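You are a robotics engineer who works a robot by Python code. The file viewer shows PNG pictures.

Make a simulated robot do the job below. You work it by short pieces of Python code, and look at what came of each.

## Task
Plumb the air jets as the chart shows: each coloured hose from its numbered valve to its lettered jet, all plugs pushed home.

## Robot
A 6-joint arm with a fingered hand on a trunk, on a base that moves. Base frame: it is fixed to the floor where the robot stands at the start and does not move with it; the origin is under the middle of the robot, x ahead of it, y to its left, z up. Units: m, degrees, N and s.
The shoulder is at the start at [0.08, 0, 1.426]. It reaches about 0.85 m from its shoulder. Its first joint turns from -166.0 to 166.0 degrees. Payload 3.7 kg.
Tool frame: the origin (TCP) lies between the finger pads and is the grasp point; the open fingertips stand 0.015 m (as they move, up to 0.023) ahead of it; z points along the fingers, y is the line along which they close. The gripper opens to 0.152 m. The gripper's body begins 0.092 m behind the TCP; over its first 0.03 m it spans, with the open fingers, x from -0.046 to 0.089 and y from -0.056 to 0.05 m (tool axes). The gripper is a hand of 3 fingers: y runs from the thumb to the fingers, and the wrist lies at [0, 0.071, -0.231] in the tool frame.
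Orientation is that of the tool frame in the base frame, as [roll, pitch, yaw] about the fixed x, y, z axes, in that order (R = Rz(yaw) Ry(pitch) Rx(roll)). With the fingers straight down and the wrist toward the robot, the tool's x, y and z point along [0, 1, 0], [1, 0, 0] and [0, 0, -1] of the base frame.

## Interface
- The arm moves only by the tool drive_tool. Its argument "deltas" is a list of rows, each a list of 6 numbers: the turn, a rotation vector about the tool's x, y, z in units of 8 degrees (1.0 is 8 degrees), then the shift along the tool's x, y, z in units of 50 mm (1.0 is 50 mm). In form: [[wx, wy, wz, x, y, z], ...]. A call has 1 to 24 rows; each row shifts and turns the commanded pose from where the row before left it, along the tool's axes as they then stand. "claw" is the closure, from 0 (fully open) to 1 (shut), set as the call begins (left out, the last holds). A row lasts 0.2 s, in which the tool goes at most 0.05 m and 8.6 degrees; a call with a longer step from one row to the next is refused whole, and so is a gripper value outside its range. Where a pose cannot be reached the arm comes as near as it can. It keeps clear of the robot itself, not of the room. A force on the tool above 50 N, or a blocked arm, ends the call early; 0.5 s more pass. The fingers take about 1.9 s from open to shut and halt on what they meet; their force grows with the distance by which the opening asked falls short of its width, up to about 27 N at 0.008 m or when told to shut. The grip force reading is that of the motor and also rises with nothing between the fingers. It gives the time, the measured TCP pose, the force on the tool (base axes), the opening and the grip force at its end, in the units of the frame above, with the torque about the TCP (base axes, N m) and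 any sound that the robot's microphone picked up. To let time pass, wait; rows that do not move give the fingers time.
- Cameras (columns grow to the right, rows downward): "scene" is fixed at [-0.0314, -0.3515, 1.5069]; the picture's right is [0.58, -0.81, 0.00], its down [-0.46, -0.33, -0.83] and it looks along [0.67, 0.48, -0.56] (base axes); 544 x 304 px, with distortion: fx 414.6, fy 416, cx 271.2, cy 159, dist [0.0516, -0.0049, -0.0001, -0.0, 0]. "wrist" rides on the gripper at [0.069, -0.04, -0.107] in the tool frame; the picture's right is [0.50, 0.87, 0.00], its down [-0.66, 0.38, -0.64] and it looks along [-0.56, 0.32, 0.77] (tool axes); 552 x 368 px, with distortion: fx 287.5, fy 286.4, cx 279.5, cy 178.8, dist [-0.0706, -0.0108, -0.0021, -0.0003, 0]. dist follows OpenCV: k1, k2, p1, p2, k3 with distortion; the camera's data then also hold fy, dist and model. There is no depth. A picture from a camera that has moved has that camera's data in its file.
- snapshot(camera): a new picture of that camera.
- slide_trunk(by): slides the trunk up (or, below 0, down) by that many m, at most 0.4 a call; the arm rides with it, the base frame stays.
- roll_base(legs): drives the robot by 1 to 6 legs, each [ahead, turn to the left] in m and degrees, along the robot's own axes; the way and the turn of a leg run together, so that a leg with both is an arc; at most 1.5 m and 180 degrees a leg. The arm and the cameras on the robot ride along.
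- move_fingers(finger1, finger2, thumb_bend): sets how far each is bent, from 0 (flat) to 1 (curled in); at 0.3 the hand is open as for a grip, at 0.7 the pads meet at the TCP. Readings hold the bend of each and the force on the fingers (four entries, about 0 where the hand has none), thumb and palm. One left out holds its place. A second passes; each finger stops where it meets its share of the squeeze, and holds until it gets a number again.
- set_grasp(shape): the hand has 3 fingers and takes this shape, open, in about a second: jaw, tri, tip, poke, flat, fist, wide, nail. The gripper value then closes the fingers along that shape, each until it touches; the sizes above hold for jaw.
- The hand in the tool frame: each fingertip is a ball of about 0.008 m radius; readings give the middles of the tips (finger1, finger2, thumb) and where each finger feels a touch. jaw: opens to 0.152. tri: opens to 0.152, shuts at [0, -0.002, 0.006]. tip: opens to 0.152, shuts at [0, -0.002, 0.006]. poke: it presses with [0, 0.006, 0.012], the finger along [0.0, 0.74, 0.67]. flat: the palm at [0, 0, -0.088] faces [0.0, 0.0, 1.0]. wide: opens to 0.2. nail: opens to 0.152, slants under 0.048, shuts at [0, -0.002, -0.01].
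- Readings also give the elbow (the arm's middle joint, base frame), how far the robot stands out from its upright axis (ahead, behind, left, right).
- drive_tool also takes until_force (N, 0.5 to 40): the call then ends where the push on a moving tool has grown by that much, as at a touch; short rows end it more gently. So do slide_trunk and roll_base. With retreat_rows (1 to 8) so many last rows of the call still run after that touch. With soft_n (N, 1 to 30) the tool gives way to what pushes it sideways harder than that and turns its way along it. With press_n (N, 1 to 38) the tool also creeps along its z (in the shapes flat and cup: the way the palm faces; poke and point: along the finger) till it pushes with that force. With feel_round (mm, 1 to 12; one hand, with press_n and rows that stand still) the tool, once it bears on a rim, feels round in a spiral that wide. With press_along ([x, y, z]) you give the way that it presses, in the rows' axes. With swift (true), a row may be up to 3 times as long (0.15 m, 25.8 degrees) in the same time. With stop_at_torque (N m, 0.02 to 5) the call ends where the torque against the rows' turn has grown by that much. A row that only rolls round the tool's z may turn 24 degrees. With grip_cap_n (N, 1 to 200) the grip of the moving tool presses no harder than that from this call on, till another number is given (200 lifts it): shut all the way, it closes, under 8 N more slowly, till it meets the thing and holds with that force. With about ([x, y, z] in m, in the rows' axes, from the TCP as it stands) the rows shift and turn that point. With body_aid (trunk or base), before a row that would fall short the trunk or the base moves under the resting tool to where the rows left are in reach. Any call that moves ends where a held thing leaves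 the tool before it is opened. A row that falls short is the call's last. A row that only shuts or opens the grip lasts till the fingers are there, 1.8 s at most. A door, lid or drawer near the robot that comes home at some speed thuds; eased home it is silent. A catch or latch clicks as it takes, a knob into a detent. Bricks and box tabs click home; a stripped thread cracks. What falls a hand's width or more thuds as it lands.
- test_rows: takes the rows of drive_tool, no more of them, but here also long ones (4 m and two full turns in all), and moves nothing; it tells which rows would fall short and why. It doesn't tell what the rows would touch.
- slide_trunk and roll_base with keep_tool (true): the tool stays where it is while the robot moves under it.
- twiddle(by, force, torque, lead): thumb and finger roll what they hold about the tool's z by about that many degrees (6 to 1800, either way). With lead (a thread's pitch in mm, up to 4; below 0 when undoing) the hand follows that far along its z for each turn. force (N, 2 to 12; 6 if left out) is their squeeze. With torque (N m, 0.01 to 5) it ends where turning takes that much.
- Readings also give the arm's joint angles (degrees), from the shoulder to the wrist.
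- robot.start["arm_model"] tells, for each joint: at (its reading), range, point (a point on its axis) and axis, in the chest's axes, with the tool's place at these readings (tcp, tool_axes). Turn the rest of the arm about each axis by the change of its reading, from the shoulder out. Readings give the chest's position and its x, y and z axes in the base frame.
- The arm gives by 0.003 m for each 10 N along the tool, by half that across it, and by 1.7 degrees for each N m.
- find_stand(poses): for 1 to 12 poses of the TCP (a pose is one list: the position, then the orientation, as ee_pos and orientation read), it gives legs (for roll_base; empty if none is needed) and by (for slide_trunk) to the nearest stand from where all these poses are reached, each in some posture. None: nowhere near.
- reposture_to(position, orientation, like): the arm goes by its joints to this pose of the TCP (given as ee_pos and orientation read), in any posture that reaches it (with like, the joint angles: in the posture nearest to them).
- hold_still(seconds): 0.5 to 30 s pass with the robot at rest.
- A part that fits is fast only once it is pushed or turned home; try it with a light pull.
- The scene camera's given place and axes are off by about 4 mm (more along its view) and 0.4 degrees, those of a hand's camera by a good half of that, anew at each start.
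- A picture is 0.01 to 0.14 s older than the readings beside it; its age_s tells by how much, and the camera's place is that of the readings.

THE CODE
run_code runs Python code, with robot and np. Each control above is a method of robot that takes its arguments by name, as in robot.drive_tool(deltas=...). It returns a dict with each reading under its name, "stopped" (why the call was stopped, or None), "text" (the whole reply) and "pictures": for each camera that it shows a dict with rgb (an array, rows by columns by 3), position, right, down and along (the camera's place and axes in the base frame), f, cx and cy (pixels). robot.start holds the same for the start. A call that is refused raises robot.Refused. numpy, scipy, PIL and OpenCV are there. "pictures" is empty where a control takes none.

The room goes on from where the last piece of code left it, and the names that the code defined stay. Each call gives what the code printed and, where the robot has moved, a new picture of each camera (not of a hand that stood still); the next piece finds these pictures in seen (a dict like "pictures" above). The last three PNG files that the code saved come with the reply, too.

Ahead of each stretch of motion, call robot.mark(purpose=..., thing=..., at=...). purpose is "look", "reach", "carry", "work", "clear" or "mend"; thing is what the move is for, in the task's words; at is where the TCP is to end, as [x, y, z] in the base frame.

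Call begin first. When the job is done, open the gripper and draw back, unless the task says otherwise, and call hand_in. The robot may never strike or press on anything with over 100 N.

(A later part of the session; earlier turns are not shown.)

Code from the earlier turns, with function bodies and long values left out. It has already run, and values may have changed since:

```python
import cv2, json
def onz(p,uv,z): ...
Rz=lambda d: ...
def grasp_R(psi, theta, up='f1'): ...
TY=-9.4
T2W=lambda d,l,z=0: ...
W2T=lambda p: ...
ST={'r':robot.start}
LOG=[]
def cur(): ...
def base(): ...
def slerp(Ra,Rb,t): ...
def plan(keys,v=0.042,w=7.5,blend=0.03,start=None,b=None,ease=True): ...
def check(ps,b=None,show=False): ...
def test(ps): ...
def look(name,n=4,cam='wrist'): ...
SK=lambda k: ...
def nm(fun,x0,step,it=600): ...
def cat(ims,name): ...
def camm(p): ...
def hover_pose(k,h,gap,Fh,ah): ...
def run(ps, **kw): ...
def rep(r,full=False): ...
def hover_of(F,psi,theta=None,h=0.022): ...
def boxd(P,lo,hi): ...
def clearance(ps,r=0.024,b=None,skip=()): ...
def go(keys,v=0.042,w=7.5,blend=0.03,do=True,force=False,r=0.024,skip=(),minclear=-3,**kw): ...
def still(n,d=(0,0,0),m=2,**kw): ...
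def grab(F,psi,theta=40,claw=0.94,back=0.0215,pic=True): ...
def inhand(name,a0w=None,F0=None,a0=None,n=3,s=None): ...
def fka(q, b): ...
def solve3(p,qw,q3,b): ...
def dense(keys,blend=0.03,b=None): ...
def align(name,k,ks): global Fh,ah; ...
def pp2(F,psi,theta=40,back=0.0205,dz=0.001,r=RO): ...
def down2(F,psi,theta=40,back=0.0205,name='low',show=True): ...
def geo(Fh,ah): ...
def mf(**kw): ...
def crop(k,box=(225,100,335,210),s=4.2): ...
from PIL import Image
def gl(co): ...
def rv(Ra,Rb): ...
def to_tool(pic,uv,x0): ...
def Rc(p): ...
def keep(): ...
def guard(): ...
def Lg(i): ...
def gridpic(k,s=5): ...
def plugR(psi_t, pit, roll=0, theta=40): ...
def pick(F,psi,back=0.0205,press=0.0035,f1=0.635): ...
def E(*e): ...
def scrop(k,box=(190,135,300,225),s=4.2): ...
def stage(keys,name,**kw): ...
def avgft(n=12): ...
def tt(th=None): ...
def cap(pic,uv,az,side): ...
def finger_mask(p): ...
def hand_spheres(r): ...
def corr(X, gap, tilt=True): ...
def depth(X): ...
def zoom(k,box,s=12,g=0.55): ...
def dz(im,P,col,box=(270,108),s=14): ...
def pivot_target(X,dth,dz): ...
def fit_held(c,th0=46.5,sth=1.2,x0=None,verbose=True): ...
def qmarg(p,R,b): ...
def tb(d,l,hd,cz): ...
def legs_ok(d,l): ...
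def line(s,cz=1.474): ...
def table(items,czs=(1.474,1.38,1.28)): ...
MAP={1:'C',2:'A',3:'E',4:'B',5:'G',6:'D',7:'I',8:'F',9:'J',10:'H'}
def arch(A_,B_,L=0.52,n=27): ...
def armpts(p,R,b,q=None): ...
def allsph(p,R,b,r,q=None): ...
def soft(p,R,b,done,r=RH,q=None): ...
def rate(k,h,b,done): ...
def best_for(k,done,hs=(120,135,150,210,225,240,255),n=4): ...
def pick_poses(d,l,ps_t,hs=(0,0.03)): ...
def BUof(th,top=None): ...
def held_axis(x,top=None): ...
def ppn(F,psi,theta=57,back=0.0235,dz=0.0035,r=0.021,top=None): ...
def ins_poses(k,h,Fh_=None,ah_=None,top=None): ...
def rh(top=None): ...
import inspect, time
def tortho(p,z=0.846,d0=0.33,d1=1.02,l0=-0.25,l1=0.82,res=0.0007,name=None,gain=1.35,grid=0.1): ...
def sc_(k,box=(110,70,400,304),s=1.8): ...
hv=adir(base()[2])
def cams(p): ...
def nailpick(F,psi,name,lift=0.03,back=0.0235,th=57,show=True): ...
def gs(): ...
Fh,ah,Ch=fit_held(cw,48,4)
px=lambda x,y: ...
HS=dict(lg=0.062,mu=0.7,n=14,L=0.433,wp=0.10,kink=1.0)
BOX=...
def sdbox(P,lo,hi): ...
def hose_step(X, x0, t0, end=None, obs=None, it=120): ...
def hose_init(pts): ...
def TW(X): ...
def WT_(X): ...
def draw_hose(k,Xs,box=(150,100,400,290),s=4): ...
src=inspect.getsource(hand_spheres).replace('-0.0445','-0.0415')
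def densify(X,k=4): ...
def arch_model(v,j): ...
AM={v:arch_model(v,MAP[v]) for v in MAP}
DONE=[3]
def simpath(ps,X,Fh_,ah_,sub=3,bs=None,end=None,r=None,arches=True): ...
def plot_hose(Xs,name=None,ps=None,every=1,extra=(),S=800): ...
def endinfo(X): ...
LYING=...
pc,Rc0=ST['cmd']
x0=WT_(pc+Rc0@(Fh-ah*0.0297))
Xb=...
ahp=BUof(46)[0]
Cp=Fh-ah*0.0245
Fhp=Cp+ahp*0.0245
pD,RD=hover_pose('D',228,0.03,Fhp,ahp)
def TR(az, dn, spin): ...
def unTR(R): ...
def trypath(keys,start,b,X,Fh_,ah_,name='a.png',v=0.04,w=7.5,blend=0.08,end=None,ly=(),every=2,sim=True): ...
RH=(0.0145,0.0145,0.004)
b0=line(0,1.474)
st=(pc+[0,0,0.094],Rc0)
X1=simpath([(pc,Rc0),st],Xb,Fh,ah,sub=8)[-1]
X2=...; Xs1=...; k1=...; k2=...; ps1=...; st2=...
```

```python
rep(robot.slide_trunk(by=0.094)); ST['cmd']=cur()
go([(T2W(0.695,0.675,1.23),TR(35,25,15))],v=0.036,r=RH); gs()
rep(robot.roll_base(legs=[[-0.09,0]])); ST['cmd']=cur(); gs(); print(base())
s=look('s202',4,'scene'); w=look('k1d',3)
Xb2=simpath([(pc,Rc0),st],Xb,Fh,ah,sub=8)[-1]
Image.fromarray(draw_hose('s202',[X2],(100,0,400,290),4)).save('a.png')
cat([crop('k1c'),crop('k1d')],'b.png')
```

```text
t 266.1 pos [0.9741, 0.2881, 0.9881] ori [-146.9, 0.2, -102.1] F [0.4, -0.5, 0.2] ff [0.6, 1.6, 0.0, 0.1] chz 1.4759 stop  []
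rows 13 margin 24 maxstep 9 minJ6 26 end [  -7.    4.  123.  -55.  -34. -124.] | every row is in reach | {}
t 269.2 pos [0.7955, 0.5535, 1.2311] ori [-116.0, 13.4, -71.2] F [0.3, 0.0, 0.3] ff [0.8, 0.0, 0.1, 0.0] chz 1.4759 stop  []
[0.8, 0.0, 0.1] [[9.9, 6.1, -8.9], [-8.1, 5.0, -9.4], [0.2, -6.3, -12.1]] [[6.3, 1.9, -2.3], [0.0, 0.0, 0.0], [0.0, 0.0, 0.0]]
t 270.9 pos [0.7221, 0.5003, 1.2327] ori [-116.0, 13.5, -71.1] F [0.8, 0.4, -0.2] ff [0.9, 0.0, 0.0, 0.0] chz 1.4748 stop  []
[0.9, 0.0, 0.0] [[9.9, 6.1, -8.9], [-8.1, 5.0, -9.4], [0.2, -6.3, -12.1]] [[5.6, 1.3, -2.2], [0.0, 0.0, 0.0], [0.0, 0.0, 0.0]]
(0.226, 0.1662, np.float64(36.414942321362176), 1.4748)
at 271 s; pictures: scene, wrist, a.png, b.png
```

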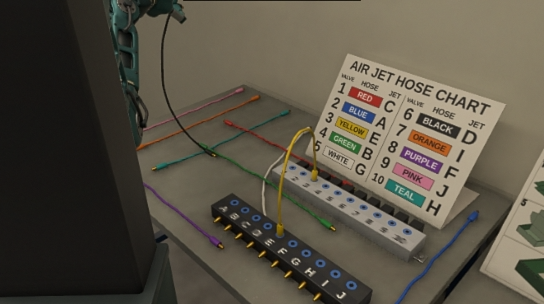

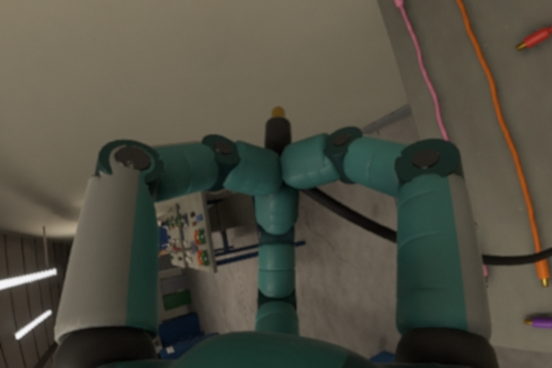

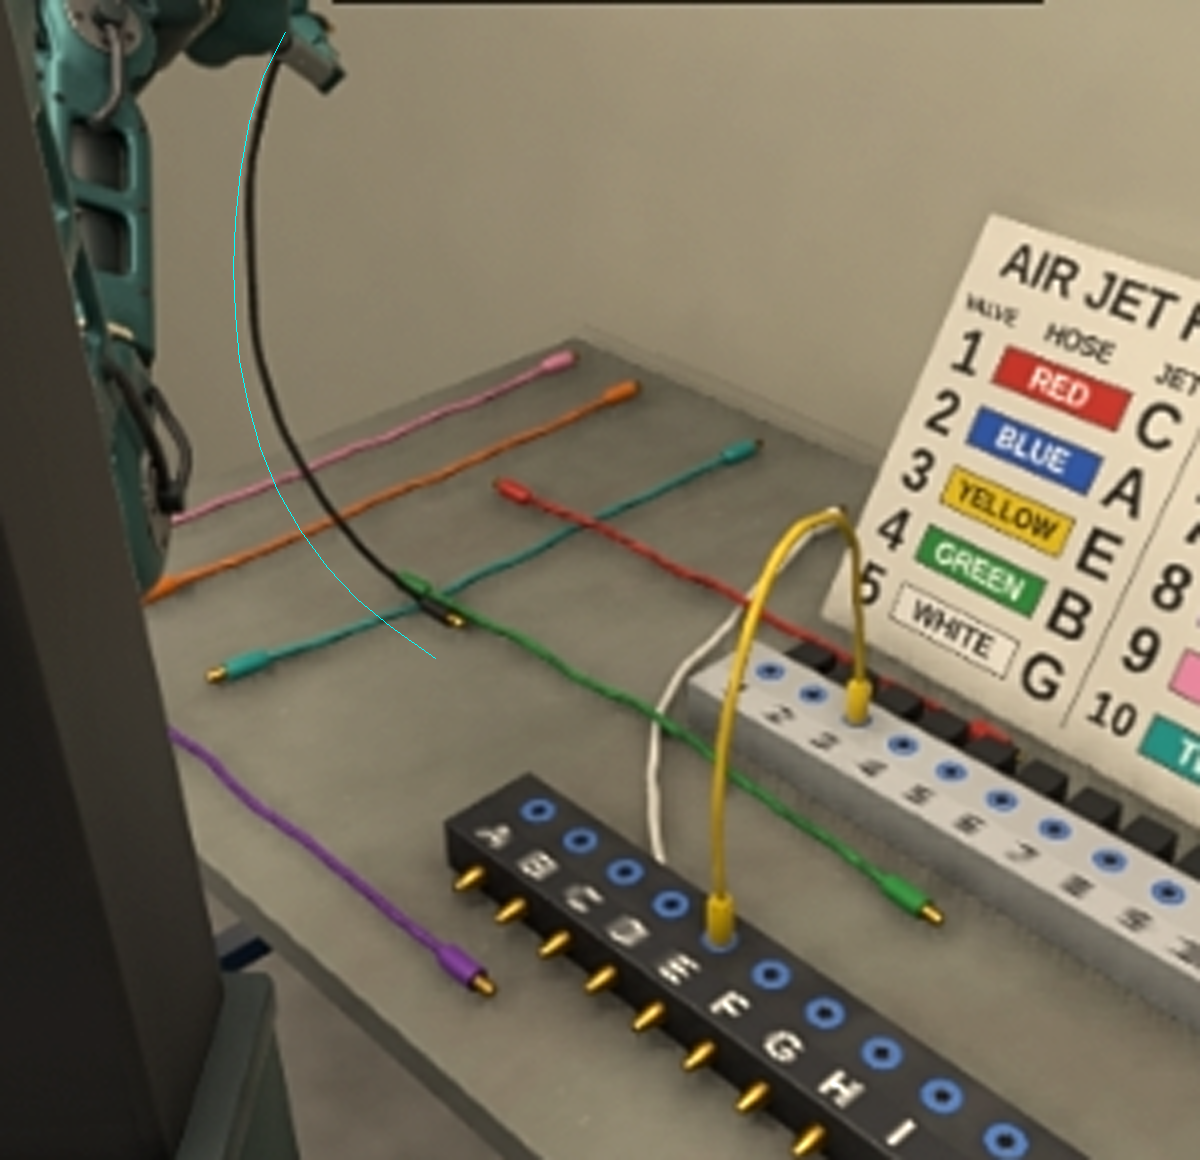

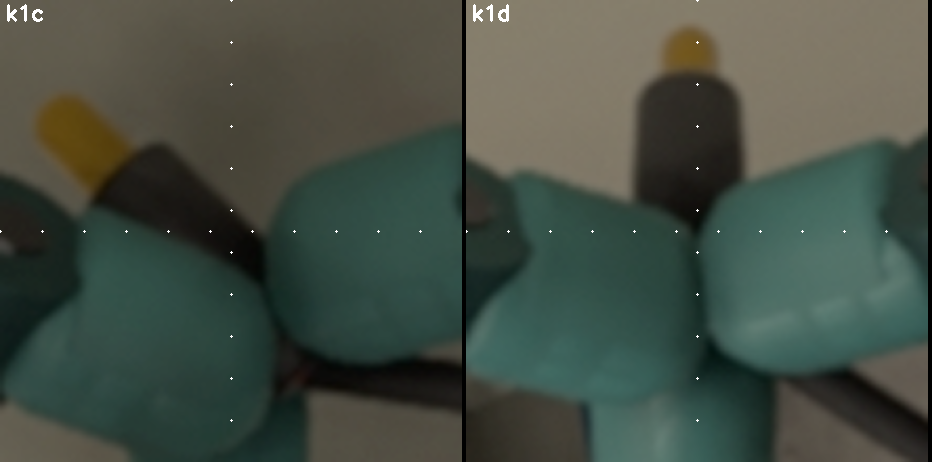

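```python
print(ST['r']['text'])
for L in LOG:
    if L.get('shape')=='nail' and L['grip_width']<0.009: print(L['time_s'],L['grip_width'],L['bend'],[L['finger forces'][i] for i in (0,1,4)],np.round(np.array(L['fingertips'])*1e3,1).tolist())
w=look('k1d',8)
Image.fromarray(zoom('k1d',(215,95,365,245),7,0.6)).save('a.png')
s=look('s202',8,'scene'); Image.fromarray(zoom('s202',(150,0,200,40),20,0.6)).save('b.png')
```

```text
time_s: 270.9
ee_pos: [0.7221, 0.5003, 1.2327]
orientation: [-116.0, 13.5, -71.1]
force: [0.8, 0.4, -0.2]
wrist_torque: [0.01, 0.0, -0.01]
grip_width: 0.002
finger_force: 5.3
shape: nail
bend: [0.74, 0.74, 0.92]
finger forces: [0.9, 0.0, 0.1, 0.0, 0.0, 0.0]
fingertips: [[0.0099, 0.0061, -0.0089], [-0.0081, 0.005, -0.0094], [0.0002, -0.0063, -0.0121]]
touch: [[0.0056, 0.0013, -0.0022], -, -]
joint angles: [-7.1, 4.1, 0.0, 123.2, -53.6, -34.3, -124.9]
elbow: [0.3377, 0.2554, 1.1391]
trunk travel left (down, up): [-0.836, 0.004]
robot x, y, heading: [0.2285, 0.1664, 36.5]
stands out: [0.605, 0.268, 0.304, 0.304]
chest position: [0.226, 0.1662, 1.4748]
chest axes: [[0.8047, 0.5936, 0.0006], [-0.5936, 0.8047, 0.0], [-0.0005, -0.0003, 1.0]]
266.1 0.0021 [0.74, 0.74, 0.92] [0.6, 1.6, 0.0] [[9.8, 6.4, -11.0], [-8.1, 5.0, -9.4], [0.2, -6.3, -12.1]]
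269.2 0.0021 [0.74, 0.74, 0.92] [0.8, 0.0, 0.1] [[9.9, 6.1, -8.9], [-8.1, 5.0, -9.4], [0.2, -6.3, -12.1]]
270.9 0.002 [0.74, 0.74, 0.92] [0.9, 0.0, 0.0] [[9.9, 6.1, -8.9], [-8.1, 5.0, -9.4], [0.2, -6.3, -12.1]]
at 272 s; pictures: a.png, b.png
```

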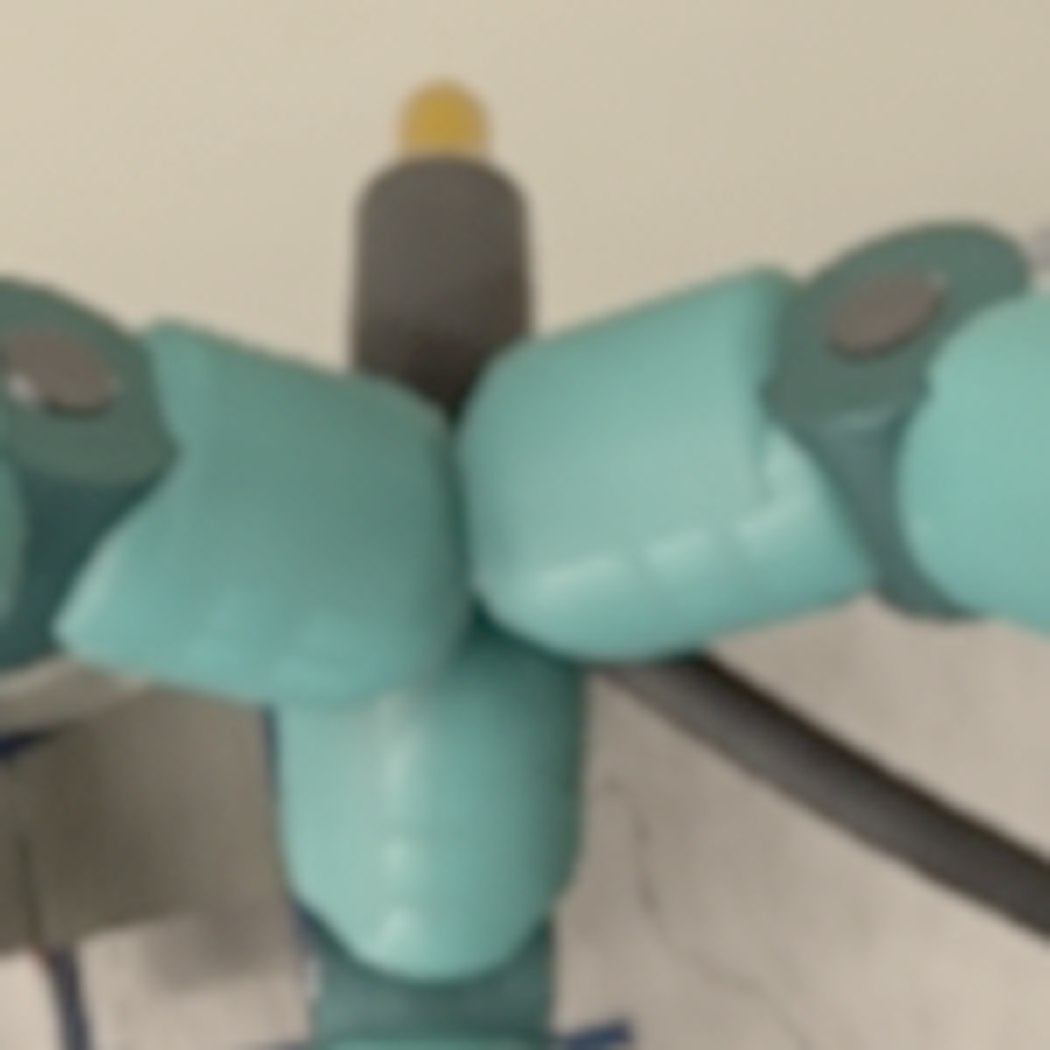

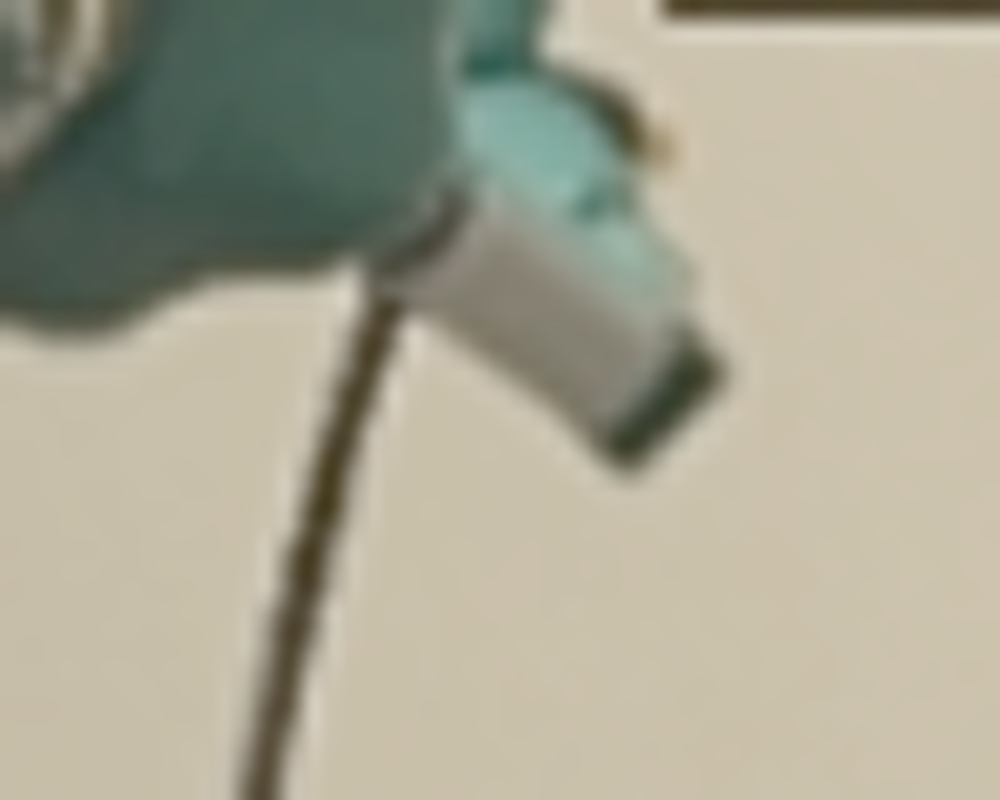

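```python
cs=cams(s); tipw=onz(cs,(214.5,155.0),0.845); print(W2T(tipw))
pc,Rc0=ST['cmd']; ac=np.array([0,-0.8,0.6]); Fc=np.array([0,0.002,-0.004])+ac*0.0297
x0=WT_(pc+Rc0@(Fc-ac*0.0297)); print(x0,unTR(Rc0))
X3=hose_init([x0,x0+[-0.03,-0.02,-0.12],(0.60,0.56,0.93),WT_(tipw)])
for i in range(3): X3=hose_step(X3,x0,WT_(-Rc0@ac),it=300)
endinfo(X3)
Image.fromarray(draw_hose('s202',[X3],(130,0,280,180),4)).save('b.png')
b0=base(); RH=(0.0105,0.0095,0.0065)
for h_,dn_ in [(225,70),(225,85),(200,70),(135,70),(135,85),(250,75),(270,85)]:
    R_=TR(h_-180,dn_,180); p_=SK('D')+[0,0,0.045]; m,q=qmarg(p_,R_,b0); m2,q2=qmarg(p_+[0,0,0.03],R_,b0); print(h_,dn_,round(m),round(m2),np.round(q) if q is not None else None,soft(p_,R_,b0,DONE,RH))
RD=TR(45,68,180); pD=SK('D')+[0,0,0.07]+T2W(-0.008,-0.004,0)
k2=[(T2W(0.57,0.55,1.27),TR(45,15,35)),(T2W(0.64,0.42,1.19),TR(30,20,80)),(T2W(0.59,0.27,1.06),TR(25,35,130)),(T2W(0.51,0.18,0.98),TR(35,55,165)),(pD,RD)]
ps2,Xs2=trypath(k2,ST['cmd'],b0,X3,Fc,ac,'a.png',ly=('green','teal','red','white','purple'))
```

```text
[0.616  0.4681 0.845 ]
[0.6267 0.6094 1.2327] [34.8 25.2 15. ]
loose plug F [0.611 0.476 0.849] az -56 el -25
225 70 7 1 [  76.   -4.  108.  -20. -108.  -81.] (np.float64(0.008741037589291036), 'palm', 3)
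225 85 0 -6 [  64.   -0.  103.  -35. -115.  -75.] (np.float64(0.007346382118833638), 'palm', 3)
200 70 -1 -8 [  75.   -5.  109.  -17. -116.  -56.] (np.float64(0.007977129972141561), 'f2', 3)
135 70 -8 -14 [  73.   -5.  110.    7. -123.   21.] (np.float64(-0.004392583426735437), 'f2', 3)
135 85 -20 -26 [  76.    4.   97.   12. -135.   21.] (np.float64(0.0006681366134915264), 'f2', 3)
250 75 15 9 [  72.   -4.  108.  -25. -100. -101.] (np.float64(0.010715236029771065), 'palm', 3)
270 85 15 15 [  64.   -7.  110.  -33.  -91. -112.] (np.float64(0.012578288365978324), 'palm', 3)
rows 25 margin 3 maxstep 10 minJ6 32 end [  79.   -5.  114.  -19. -112.  -85.]
marg [23, 20, 13, 8, 4, 3, 2, 2, 2, 2, 1, 1, 0, 0, -1, -1, 0, 0, 3, 6, 9, 11, 9, 5, 3, 3]
soft [-100, -100, -100, -100, -100, -100, -100, -100, -100, -100, -100, -100, -100, -100, -100, -100, -99, -84, -74, -63, -53, -44, -31, -11, 8, 5]
{}
loose plug F [0.609 0.476 0.846] az 36 el 2
at 272 s; pictures: b.png, a.png
```

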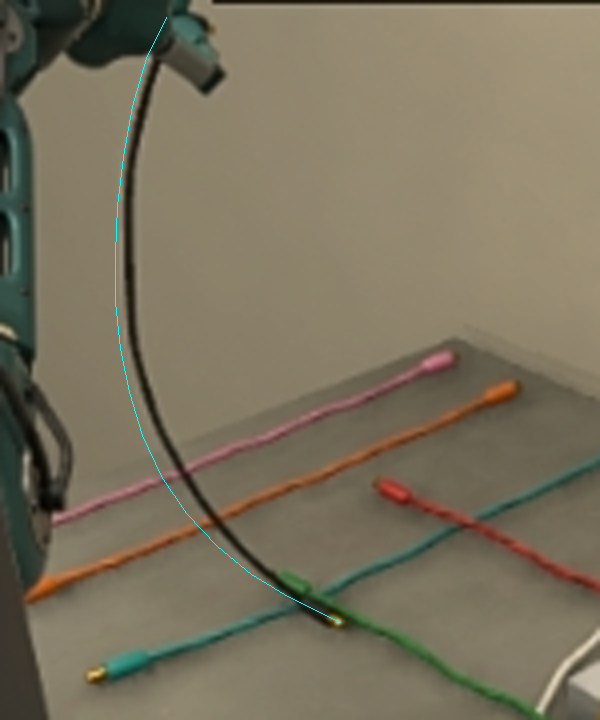

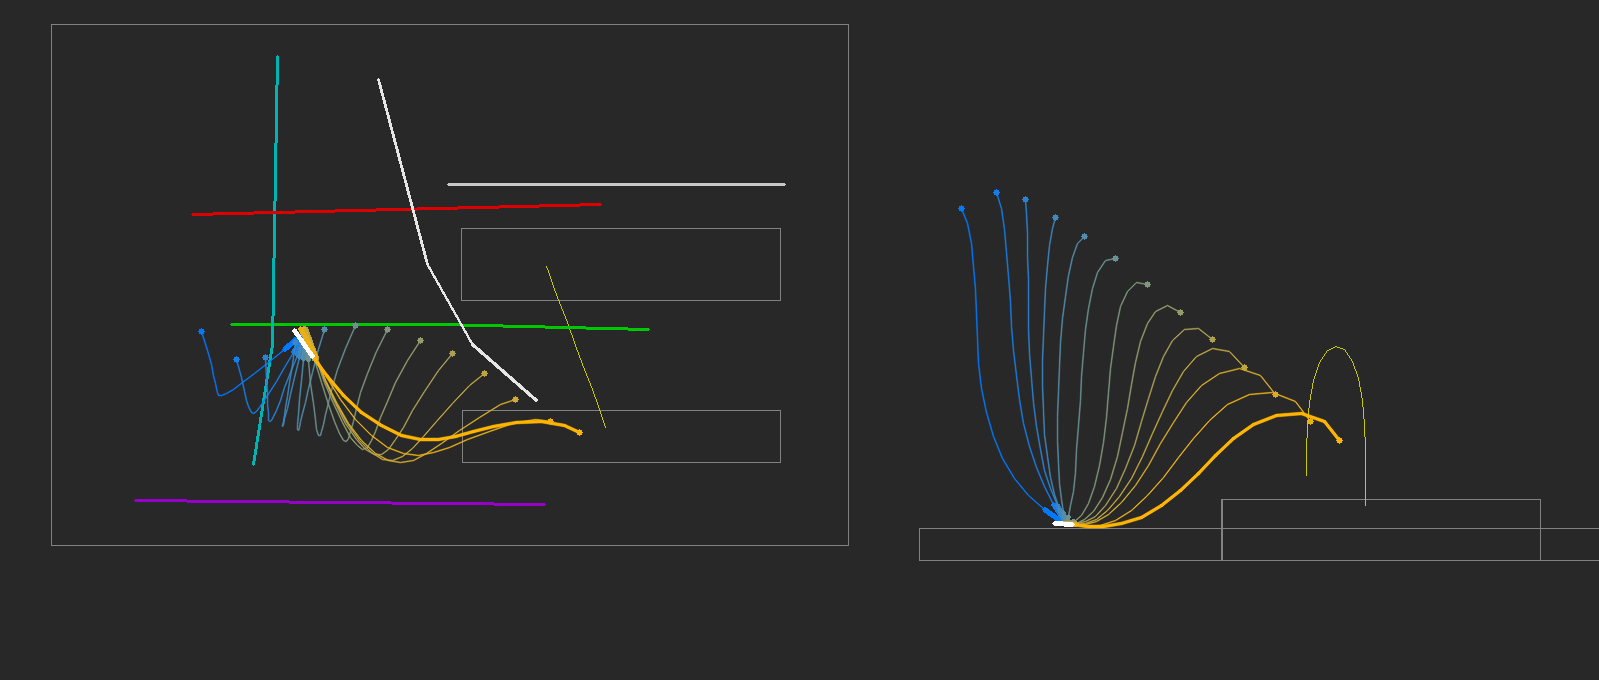

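```python
def tune(keys,b,start,free=(25,20,25),wq=1.0,verbose=True):
    # keys: (table pos, az, dn, spin) or fixed (p,R); nudges the free orientations for joint margin
    out=[]
    for k in keys:
        if len(k)==2: out.append(k); continue
        p_=T2W(*k[0]); x0=np.array(k[1:],float)
        f_=lambda x:-min(qmarg(p_,TR(*x),b)[0],16)*wq+(((x-x0)/free)**2).sum()*4
        x,_=nm(f_,x0,np.array([8.,8,8]),80)
        if verbose: print(k[0],np.round(x),round(qmarg(p_,TR(*x),b)[0]))
        out.append((p_,TR(*x)))
    return out
RD=TR(60,68,180); pD=SK('D')+[0,0,0.07]+T2W(-0.006,-0.006,0)
k2=tune([((0.555,0.53,1.305),15,10,35),((0.58,0.39,1.20),0,15,80),((0.56,0.27,1.06),10,35,130),((0.50,0.18,0.98),40,55,165),(pD,RD)],b0,ST['cmd'])
ps2,Xs2=trypath(k2,ST['cmd'],b0,X3,Fc,ac,'a.png',ly=('green','teal','red','white','purple')); print(test(ps2))
```

```text
(0.555, 0.53, 1.305) [14.  9. 35.] 16
(0.58, 0.39, 1.2) [-1. 23. 72.] 13
(0.56, 0.27, 1.06) [ 19.  51. 130.] 6
(0.5, 0.18, 0.98) [ 41.  51. 159.] 16
rows 26 margin 4 maxstep 14 minJ6 35 end [  80.   -3.  113.  -19. -107. -100.]
marg [23, 22, 19, 18, 17, 18, 17, 16, 15, 15, 14, 13, 10, 8, 6, 5, 4, 3, 3, 4, 6, 8, 13, 14, 10, 8, 7]
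soft [-100, -100, -100, -100, -100, -100, -100, -100, -100, -100, -100, -100, -100, -100, -100, -100, -100, -100, -100, -96, -75, -56, -40, -27, -8, 12, 9]
{'plugs': (38, 'th')}
loose plug F [0.602 0.485 0.846] az 39 el 2
every row is in reach
fingertips at the last pose, as now bent (base frame): [[0.5, 0.049, 0.955], [0.513, 0.036, 0.955], [0.499, 0.032, 0.953]]
at 272 s; pictures: scene, wrist, a.png
```

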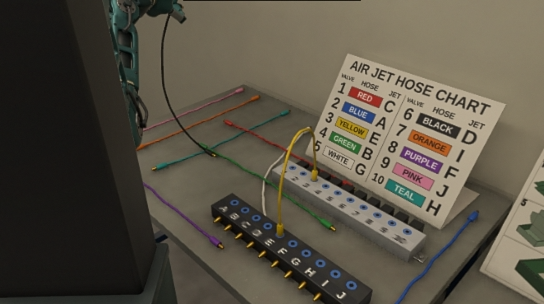

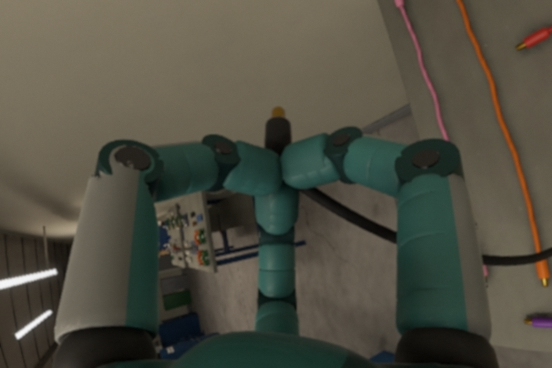

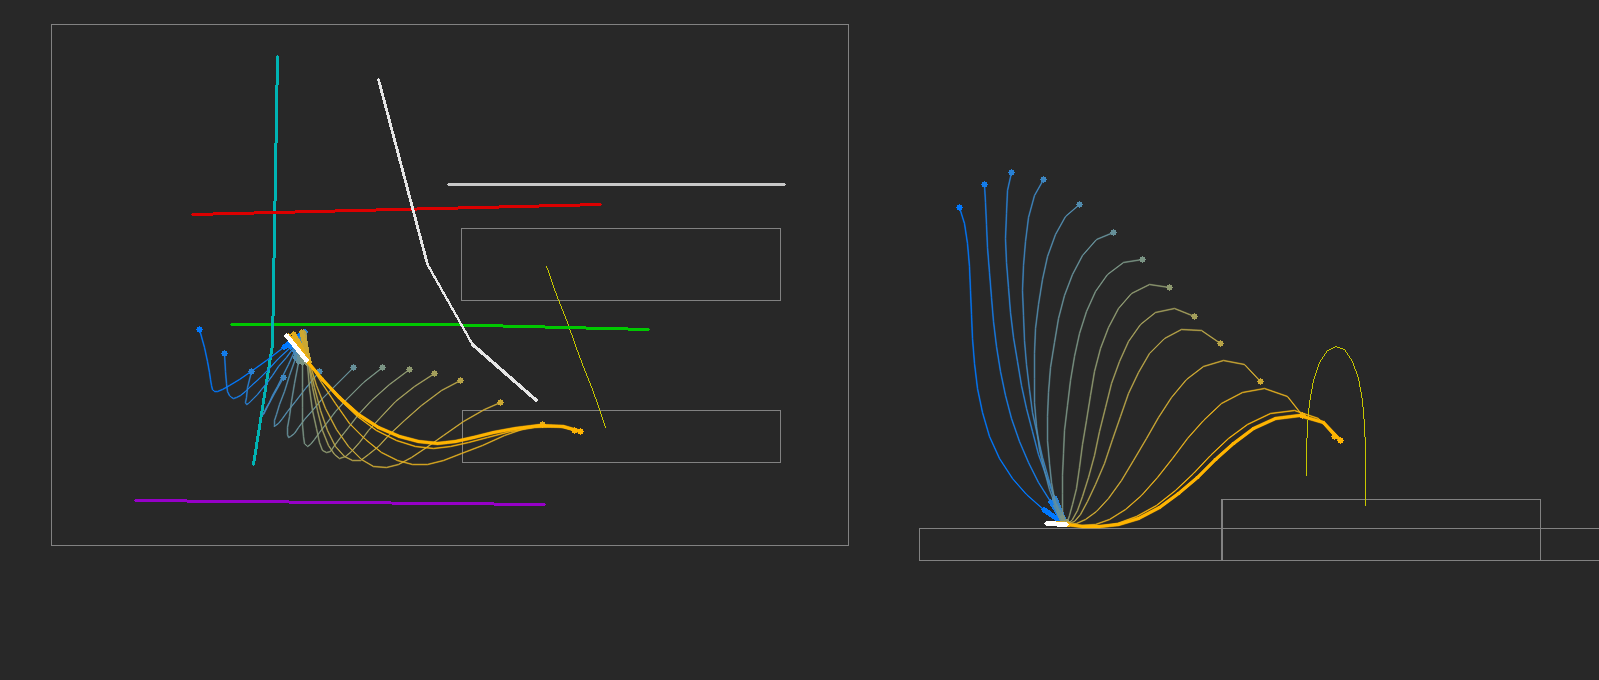

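```python
k2=tune([((0.60,0.55,1.31),20,10,25),((0.585,0.42,1.30),-5,8,45),((0.58,0.31,1.15),0,25,90),((0.53,0.21,1.0),30,50,145),(pD,RD)],b0,ST['cmd'])
ps2,Xs2=trypath(k2,ST['cmd'],b0,X3,Fc,ac,'a.png',ly=('green','teal','red','white','purple'),blend=0.05); print(test(ps2))
```

```text
(0.6, 0.55, 1.31) [20. 10. 25.] 17
(0.585, 0.42, 1.3) [-6.  7. 45.] 16
(0.58, 0.31, 1.15) [-6. 35. 84.] 7
(0.53, 0.21, 1.0) [ 40.  38. 145.] 16
rows 27 margin 3 maxstep 16 minJ6 35 end [  80.   -3.  113.  -19. -107. -100.]
marg [23, 22, 19, 17, 17, 16, 16, 16, 17, 16, 14, 13, 11, 9, 7, 6, 0, -3, -4, 0, 7, 14, 16, 16, 16, 12, 8, 7]
soft [-100, -100, -100, -100, -100, -100, -100, -100, -100, -100, -100, -100, -100, -100, -100, -100, -100, -100, -83, -65, -52, -36, -24, -16, -11, -2, 12, 9]
{'plugs': (38, 'th')}
loose plug F [0.582 0.497 0.846] az 46 el 2
would fall short: row 16, 17, 18, 19, 20 (row 16: the arm would meet the robot's body; short by 0.013 m and 3.0 degrees; another posture of the arm reaches the last pose; with body_aid the robot looks for a place from which the rows are in reach)
fingertips at the last pose, as now bent (base frame): [[0.499, 0.049, 0.955], [0.513, 0.036, 0.956], [0.499, 0.032, 0.953]]
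at 272 s; pictures: scene, wrist, a.png
```

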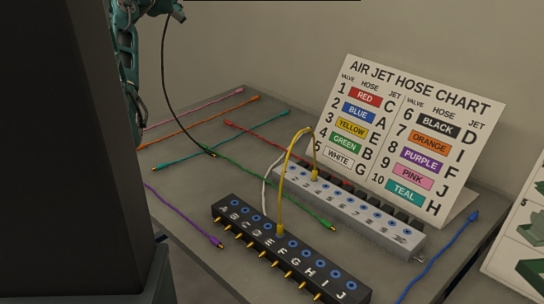

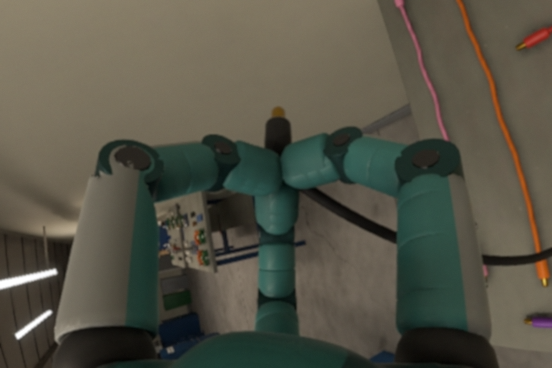

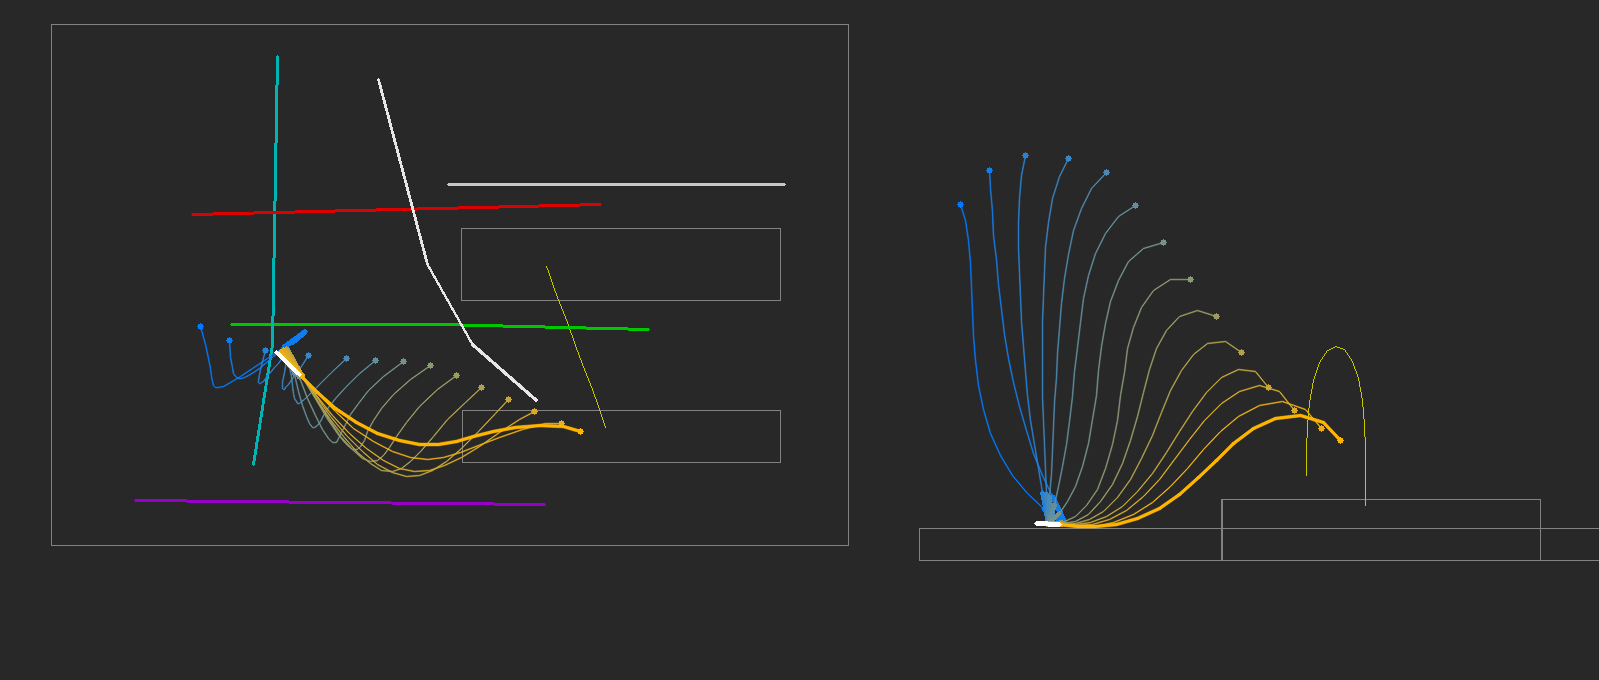

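```python
k2=tune([((0.585,0.51,1.255),15,15,40),((0.59,0.39,1.19),0,22,75),((0.57,0.27,1.06),18,48,130),((0.505,0.18,0.98),41,51,159),(pD,RD)],b0,ST['cmd'])
ps2,Xs2=trypath(k2,ST['cmd'],b0,X3,Fc,ac,None,v=0.032,w=6.5)
t_=test(ps2); print(t_)
if t_.startswith('every'):
    run(ps2); gs()
    s=look('s203',4,'scene'); w=look('k1e',4)
    Image.fromarray(draw_hose('s203',[Xs2[-1]],(140,90,360,270),5)).save('a.png')
    Image.fromarray(zoom('k1e',(200,70,380,230),6,0.6)).save('b.png')
```

```text
(0.585, 0.51, 1.255) [15. 15. 40.] 16
(0.59, 0.39, 1.19) [-2. 27. 68.] 14
(0.57, 0.27, 1.06) [ 20.  51. 127.] 8
(0.505, 0.18, 0.98) [ 41.  51. 159.] 16
rows 29 margin 5 maxstep 11 minJ6 35 end [  80.   -3.  113.  -19. -107. -100.]
marg [23, 22, 19, 18, 16, 16, 15, 15, 15, 15, 14, 14, 14, 12, 10, 8, 7, 6, 5, 5, 5, 6, 7, 9, 12, 15, 13, 10, 8, 7]
soft [-100, -100, -100, -100, -100, -100, -100, -100, -100, -100, -100, -100, -100, -100, -100, -100, -100, -100, -100, -100, -99, -86, -69, -54, -41, -29, -20, -3, 13, 9]
{'plugs': (38, 'th')}
loose plug F [0.608 0.483 0.846] az 38 el 2
every row is in reach
fingertips at the last pose, as now bent (base frame): [[0.5, 0.049, 0.955], [0.513, 0.036, 0.956], [0.499, 0.032, 0.953]]
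t 275.2 pos [0.6348, 0.2521, 1.152] ori [-169.2, 53.9, -175.5] F [1.4, -0.6, -0.2] ff [0.8, 0.9, 0.0, 0.0] chz 1.4749 stop  []
t 278.2 pos [0.5065, 0.0422, 0.944] ori [157.8, 0.0, 140.6] F [0.9, 0.1, 0.1] ff [0.7, 0.9, 0.0, 0.1] chz 1.4749 stop  []
[0.7, 0.9, 0.0] [[9.9, 6.6, -9.3], [-8.1, 5.0, -9.4], [0.2, -6.3, -12.1]] [[5.6, 2.3, -2.4], [-3.9, -1.1, -2.8], [0.0, 0.0, 0.0]]
at 278 s; pictures: scene, wrist, a.png, b.png
```

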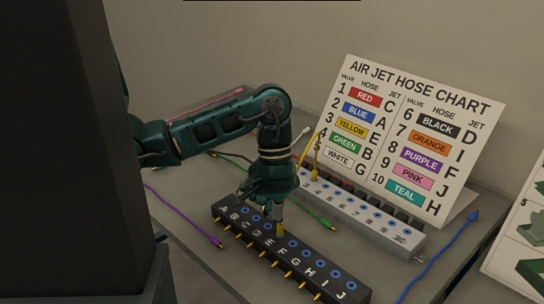

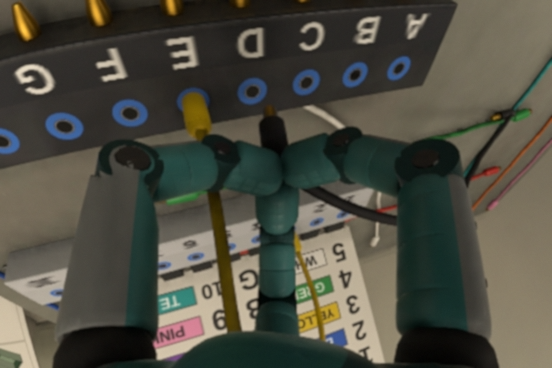

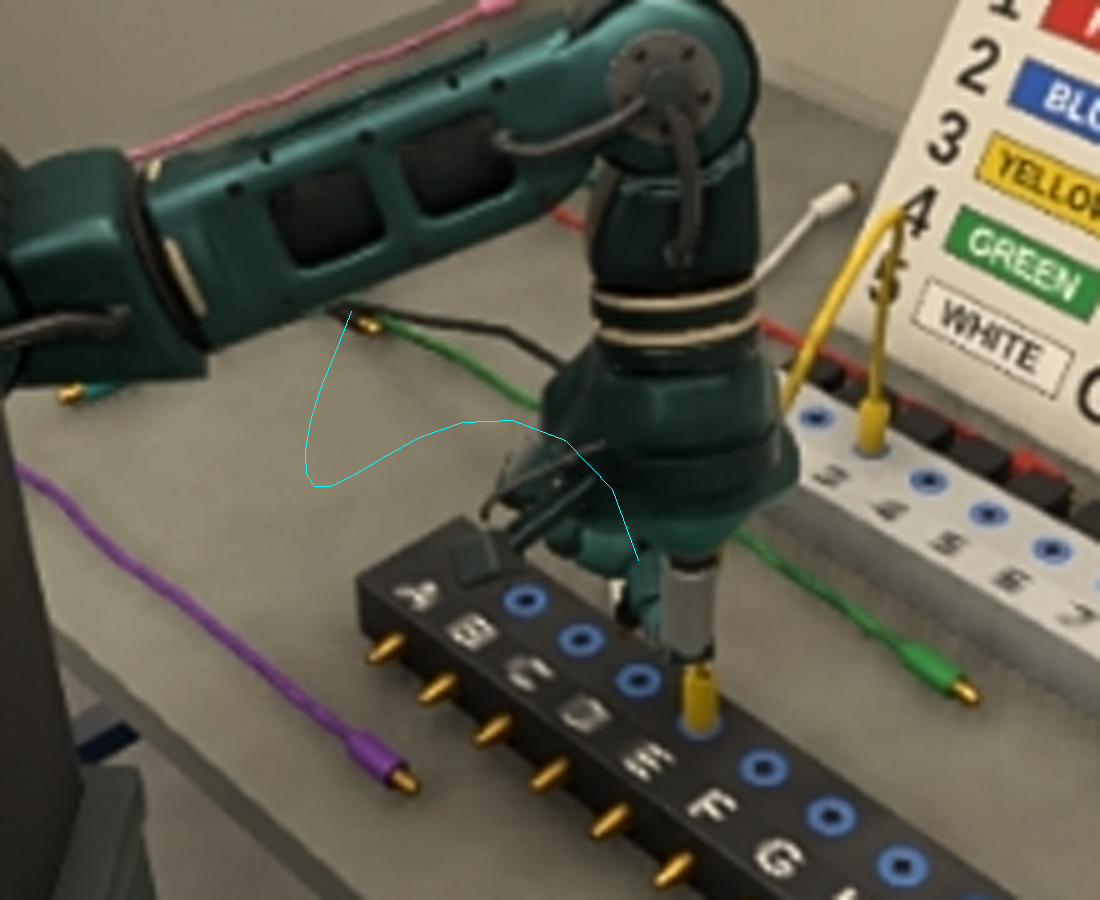

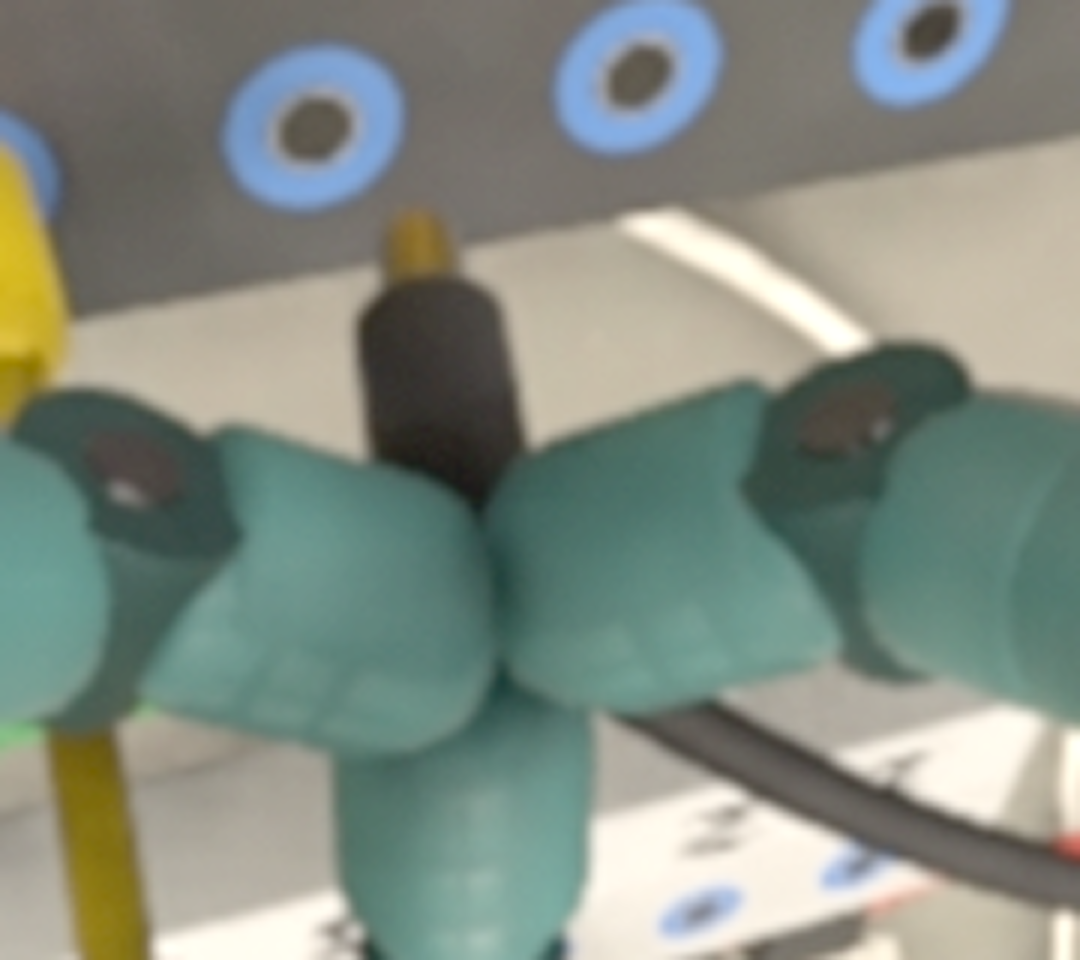

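```python
src=inspect.getsource(hose_step).replace("k[0]*=2; k[-1]*=HS['kink']","k[0]*=2 if clamp else 0.01; k[-1]*=2 if end is not None else HS['kink']").replace("obs=None,it=120)","obs=None,it=120,clamp=True)"); exec(src); SRC={'hose_step':src}
HS['kink']=0.008
def simpath(ps,X,Fh_,ah_,sub=3,r=None,arches=True,seat=None):
    # seat=None: first plug in the hand, the other loose; seat=k: hose from seated socket k to the plug in the hand
    out=[]; AO=np.vstack([densify(AM[v],3) for v in DONE]); N_,C0_,Rr0=hand_spheres(r or RH); keep_=[n not in('f1','f2','th') for n in N_]
    for i in range(len(ps)-1):
        for u in np.linspace(0,1,sub+1)[1:]:
            p_=ps[i][0]+(ps[i+1][0]-ps[i][0])*u; R_=slerp(ps[i][1],ps[i+1][1],u)
            x0=WT_(p_+R_@(Fh_-ah_*0.0297)); t0=WT_(-R_@ah_); C_=WT_(p_+C0_[keep_]@R_.T); Rr_=Rr0[keep_]
            if arches: C_=np.vstack([C_,AO]); Rr_=np.r_[Rr_,np.full(len(AO),0.013)]
            if seat is None: X=hose_step(X,x0,t0,obs=(C_,Rr_),it=200,clamp=False)
            else:
                kk=HS['kink']; X=hose_step(X,WT_(SK(seat))+[0,0,0.0297],np.array([0,0,1.]),end=(x0,x0-t0*0.04),obs=(C_,Rr_),it=200)
        out.append(X)
    return out
def seatsim(X,k):
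    for u in (0.3,0.6,1,1,1,1): X=hose_step(X,WT_(SK(k))+[0,0,0.0297],np.array([0,0,u]),it=300)
    return X
Image.fromarray(zoom('k1e',(455,85,552,200),8,0.6)).save('b.png')
cw=camm(w); print(W2T(onz(cw,(505,113),0.8465)),W2T(onz(cw,(493,118),0.8465)))
pc,Rc0=ST['cmd']; x0=WT_(pc+Rc0@(Fc-ac*0.0297))
X4=hose_init([x0,(0.56,0.27,0.88),(0.615,0.42,0.845),(0.62,0.505,0.847)]); X4[:-1]=np.stack([np.interp(np.linspace(0,15,15),range(16),X4[:,j]) for j in range(3)],1); X4[-1]=X4[-2]+[-0.012,-0.038,0]
X4=hose_step(X4,x0,WT_(-Rc0@ac),clamp=False); endinfo(X4); endinfo(seatsim(X4,'D'))
for tgt in [(0.40,0.06,0.935),(0.39,0.02,0.935)]:
    ps3,Xs3=trypath([(T2W(0.43,0.115,0.945),None),(T2W(*tgt),TR(60,62,180)),(T2W(0.43,0.115,0.94),None),(pc,Rc0)],ST['cmd'],base(),X4,Fc,ac,'a.png',v=0.025,blend=0.01,ly=('green','teal','red','white','purple'))
    endinfo(seatsim(Xs3[-1],'D'))
```

```text
[0.6114 0.4927 0.8465] [0.6159 0.4718 0.8465]
loose plug F [0.756 0.428 0.846] az 132 el 0
loose plug F [0.756 0.428 0.846] az 127 el 1
rows 11 margin 8 maxstep 7 minJ6 100 end [  80.   -3.  113.  -19. -107. -100.]
marg [7, 8, 9, 11, 13, 14, 14, 13, 11, 10, 8, 7]
soft [9, 9, 4, -14, -31, -51, -46, -27, -9, 4, 6, 9]
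{'plugs': (38, 'th')}
Traceback (most recent call last):
  File "code185", line 25, in <module>
    ps3,Xs3=trypath([(T2W(0.43,0.115,0.945),None),(T2W(*tgt),TR(60,62,180)),(T2W(0.43,0.115,0.94),None),(pc,Rc0)],ST['cmd'],base(),X4,Fc,ac,'a.png',v=0.025,blend=0.01,ly=('green','teal','red','white','purple'))
            ~~~~~~~^^^^^^^^^^^^^^^^^^^^^^^^^^^^^^^^^^^^^^^^^^^^^^^^^^^^^^^^^^^^^^^^^^^^^^^^^^^^^^^^^^^^^^^^^^^^^^^^^^^^^^^^^^^^^^^^^^^^^^^^^^^^^^^^^^^^^^^^^^^^^^^^^^^^^^^^^^^^^^^^^^^^^^^^^^^^^^^^^^^^^^^^^^^^^^^
  File "code177", line 11, in trypath
    Xs=simpath(ps,X,Fh_,ah_,end=end); plot_hose(Xs,name,every=every,extra=[LYING[k] for k in ly]); endinfo(Xs[-1]); return ps,Xs
TypeError: simpath() got an unexpected keyword argument 'end'
at 278 s; pictures: b.png
```

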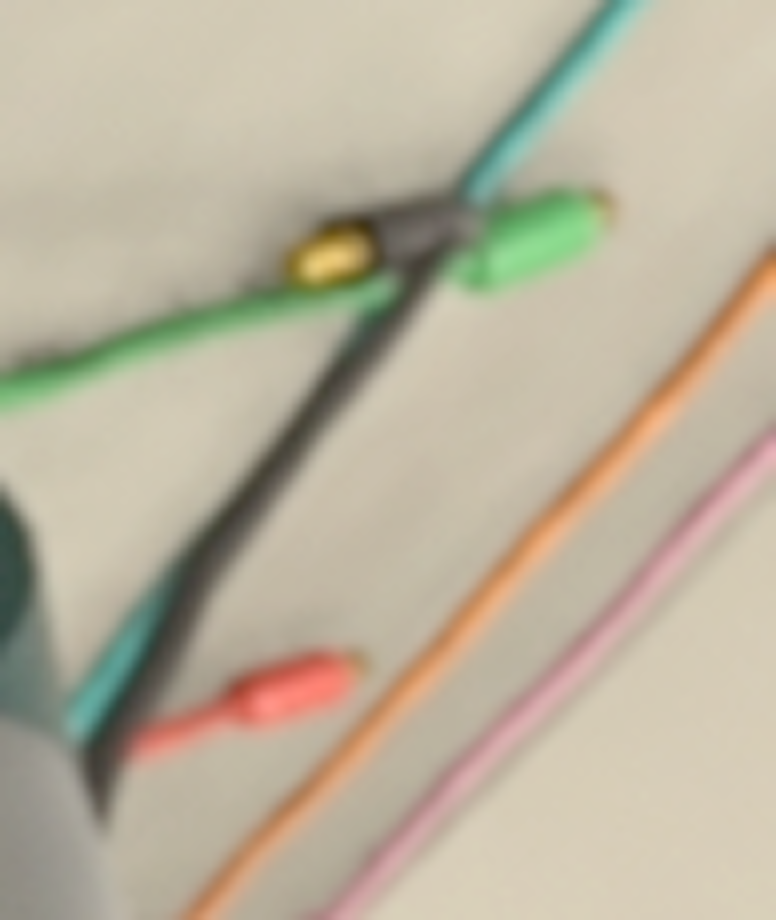

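```python
def trypath(keys,start,b,X,Fh_,ah_,name='a.png',v=0.04,w=7.5,blend=0.08,seat=None,ly=(),every=2,sim=True):
    ps=plan(keys,v=v,w=w,blend=blend,start=start,b=b); mm=[qmarg(p_,R_,b)[0] for p_,R_ in ps]
    print(check(ps,b)); print('marg',[int(m) for m in mm]); print('soft',[int(round(soft(p_,R_,b,DONE,RH)[0]*1e3)) if m>-99 else None for (p_,R_),m in zip(ps,mm)]); print(clearance(ps[1:],RH,b))
    if not sim: return ps,None
    Xs=simpath(ps,X,Fh_,ah_,seat=seat)
    if name: plot_hose(Xs,name,every=every,extra=[LYING[k] for k in ly])
    if seat is None: endinfo(Xs[-1])
    return ps,Xs
def hose_between(pts,tip,clamp=False,t0=None):
    # pts: from the held plug's rear to the loose plug's rear; both ends pinned while the shape settles
    pts=np.array(pts,float); c=np.r_[0,np.cumsum(np.linalg.norm(np.diff(pts,axis=0),axis=1))]; s_=np.linspace(0,c[-1],HS['n']+1)
    X=np.vstack([np.stack([np.interp(s_,c,pts[:,j]) for j in range(3)],1),tip]); d=np.array(tip)-pts[-1]; d/=np.linalg.norm(d)
    g=dict(globals()); exec(SRC['hose_step'].replace("2 if end is not None else HS['kink']","HS['kink']"),g)
    for i in range(4): X=g['hose_step'](X,pts[0],np.array([0,0,1.]) if t0 is None else t0,end=(pts[-1],pts[-1]+d*0.04),clamp=clamp,it=300)
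    return X
X4=hose_between([x0,(0.57,0.21,0.90),(0.645,0.33,0.85),(0.65,0.42,0.845),(0.61,0.507,0.847)],(0.616,0.467,0.846)); endinfo(X4)
Image.fromarray(draw_hose('s203',[X4],(170,120,310,230),6)).save('b.png')
endinfo(seatsim(X4,'D'))
for tgt in [(0.40,0.06,0.935),(0.385,0.015,0.935)]:
    ps3,Xs3=trypath([(T2W(0.43,0.115,0.945),None),(T2W(*tgt),TR(60,62,180)),(T2W(0.43,0.115,0.94),None),(pc,Rc0)],ST['cmd'],base(),X4,Fc,ac,'a.png',v=0.025,blend=0.01,ly=('green','teal','red','white','purple'))
    endinfo(seatsim(Xs3[-1],'D'))
```

```text
loose plug F [0.614 0.478 0.846] az -81 el -1
loose plug F [0.619 0.473 0.846] az -88 el 1
rows 11 margin 8 maxstep 7 minJ6 100 end [  80.   -3.  113.  -19. -107. -100.]
marg [7, 8, 9, 11, 13, 14, 14, 13, 11, 10, 8, 7]
soft [9, 9, 4, -14, -31, -51, -46, -27, -9, 4, 6, 9]
{'plugs': (38, 'th')}
loose plug F [0.621 0.459 0.846] az 1 el 1
loose plug F [0.619 0.462 0.846] az -7 el 2
rows 15 margin 8 maxstep 6 minJ6 99 end [  80.   -3.  113.  -19. -107. -100.]
marg [7, 8, 9, 11, 12, 14, 15, 16, 16, 15, 14, 13, 11, 10, 8, 7]
soft [9, 9, 4, -13, -29, -49, -71, -93, -89, -66, -44, -25, -8, 4, 6, 9]
{'plugs': (38, 'th')}
loose plug F [0.611 0.449 0.846] az 63 el 1
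loose plug F [0.608 0.453 0.846] az 41 el 2
at 278 s; pictures: b.png, a.png
```

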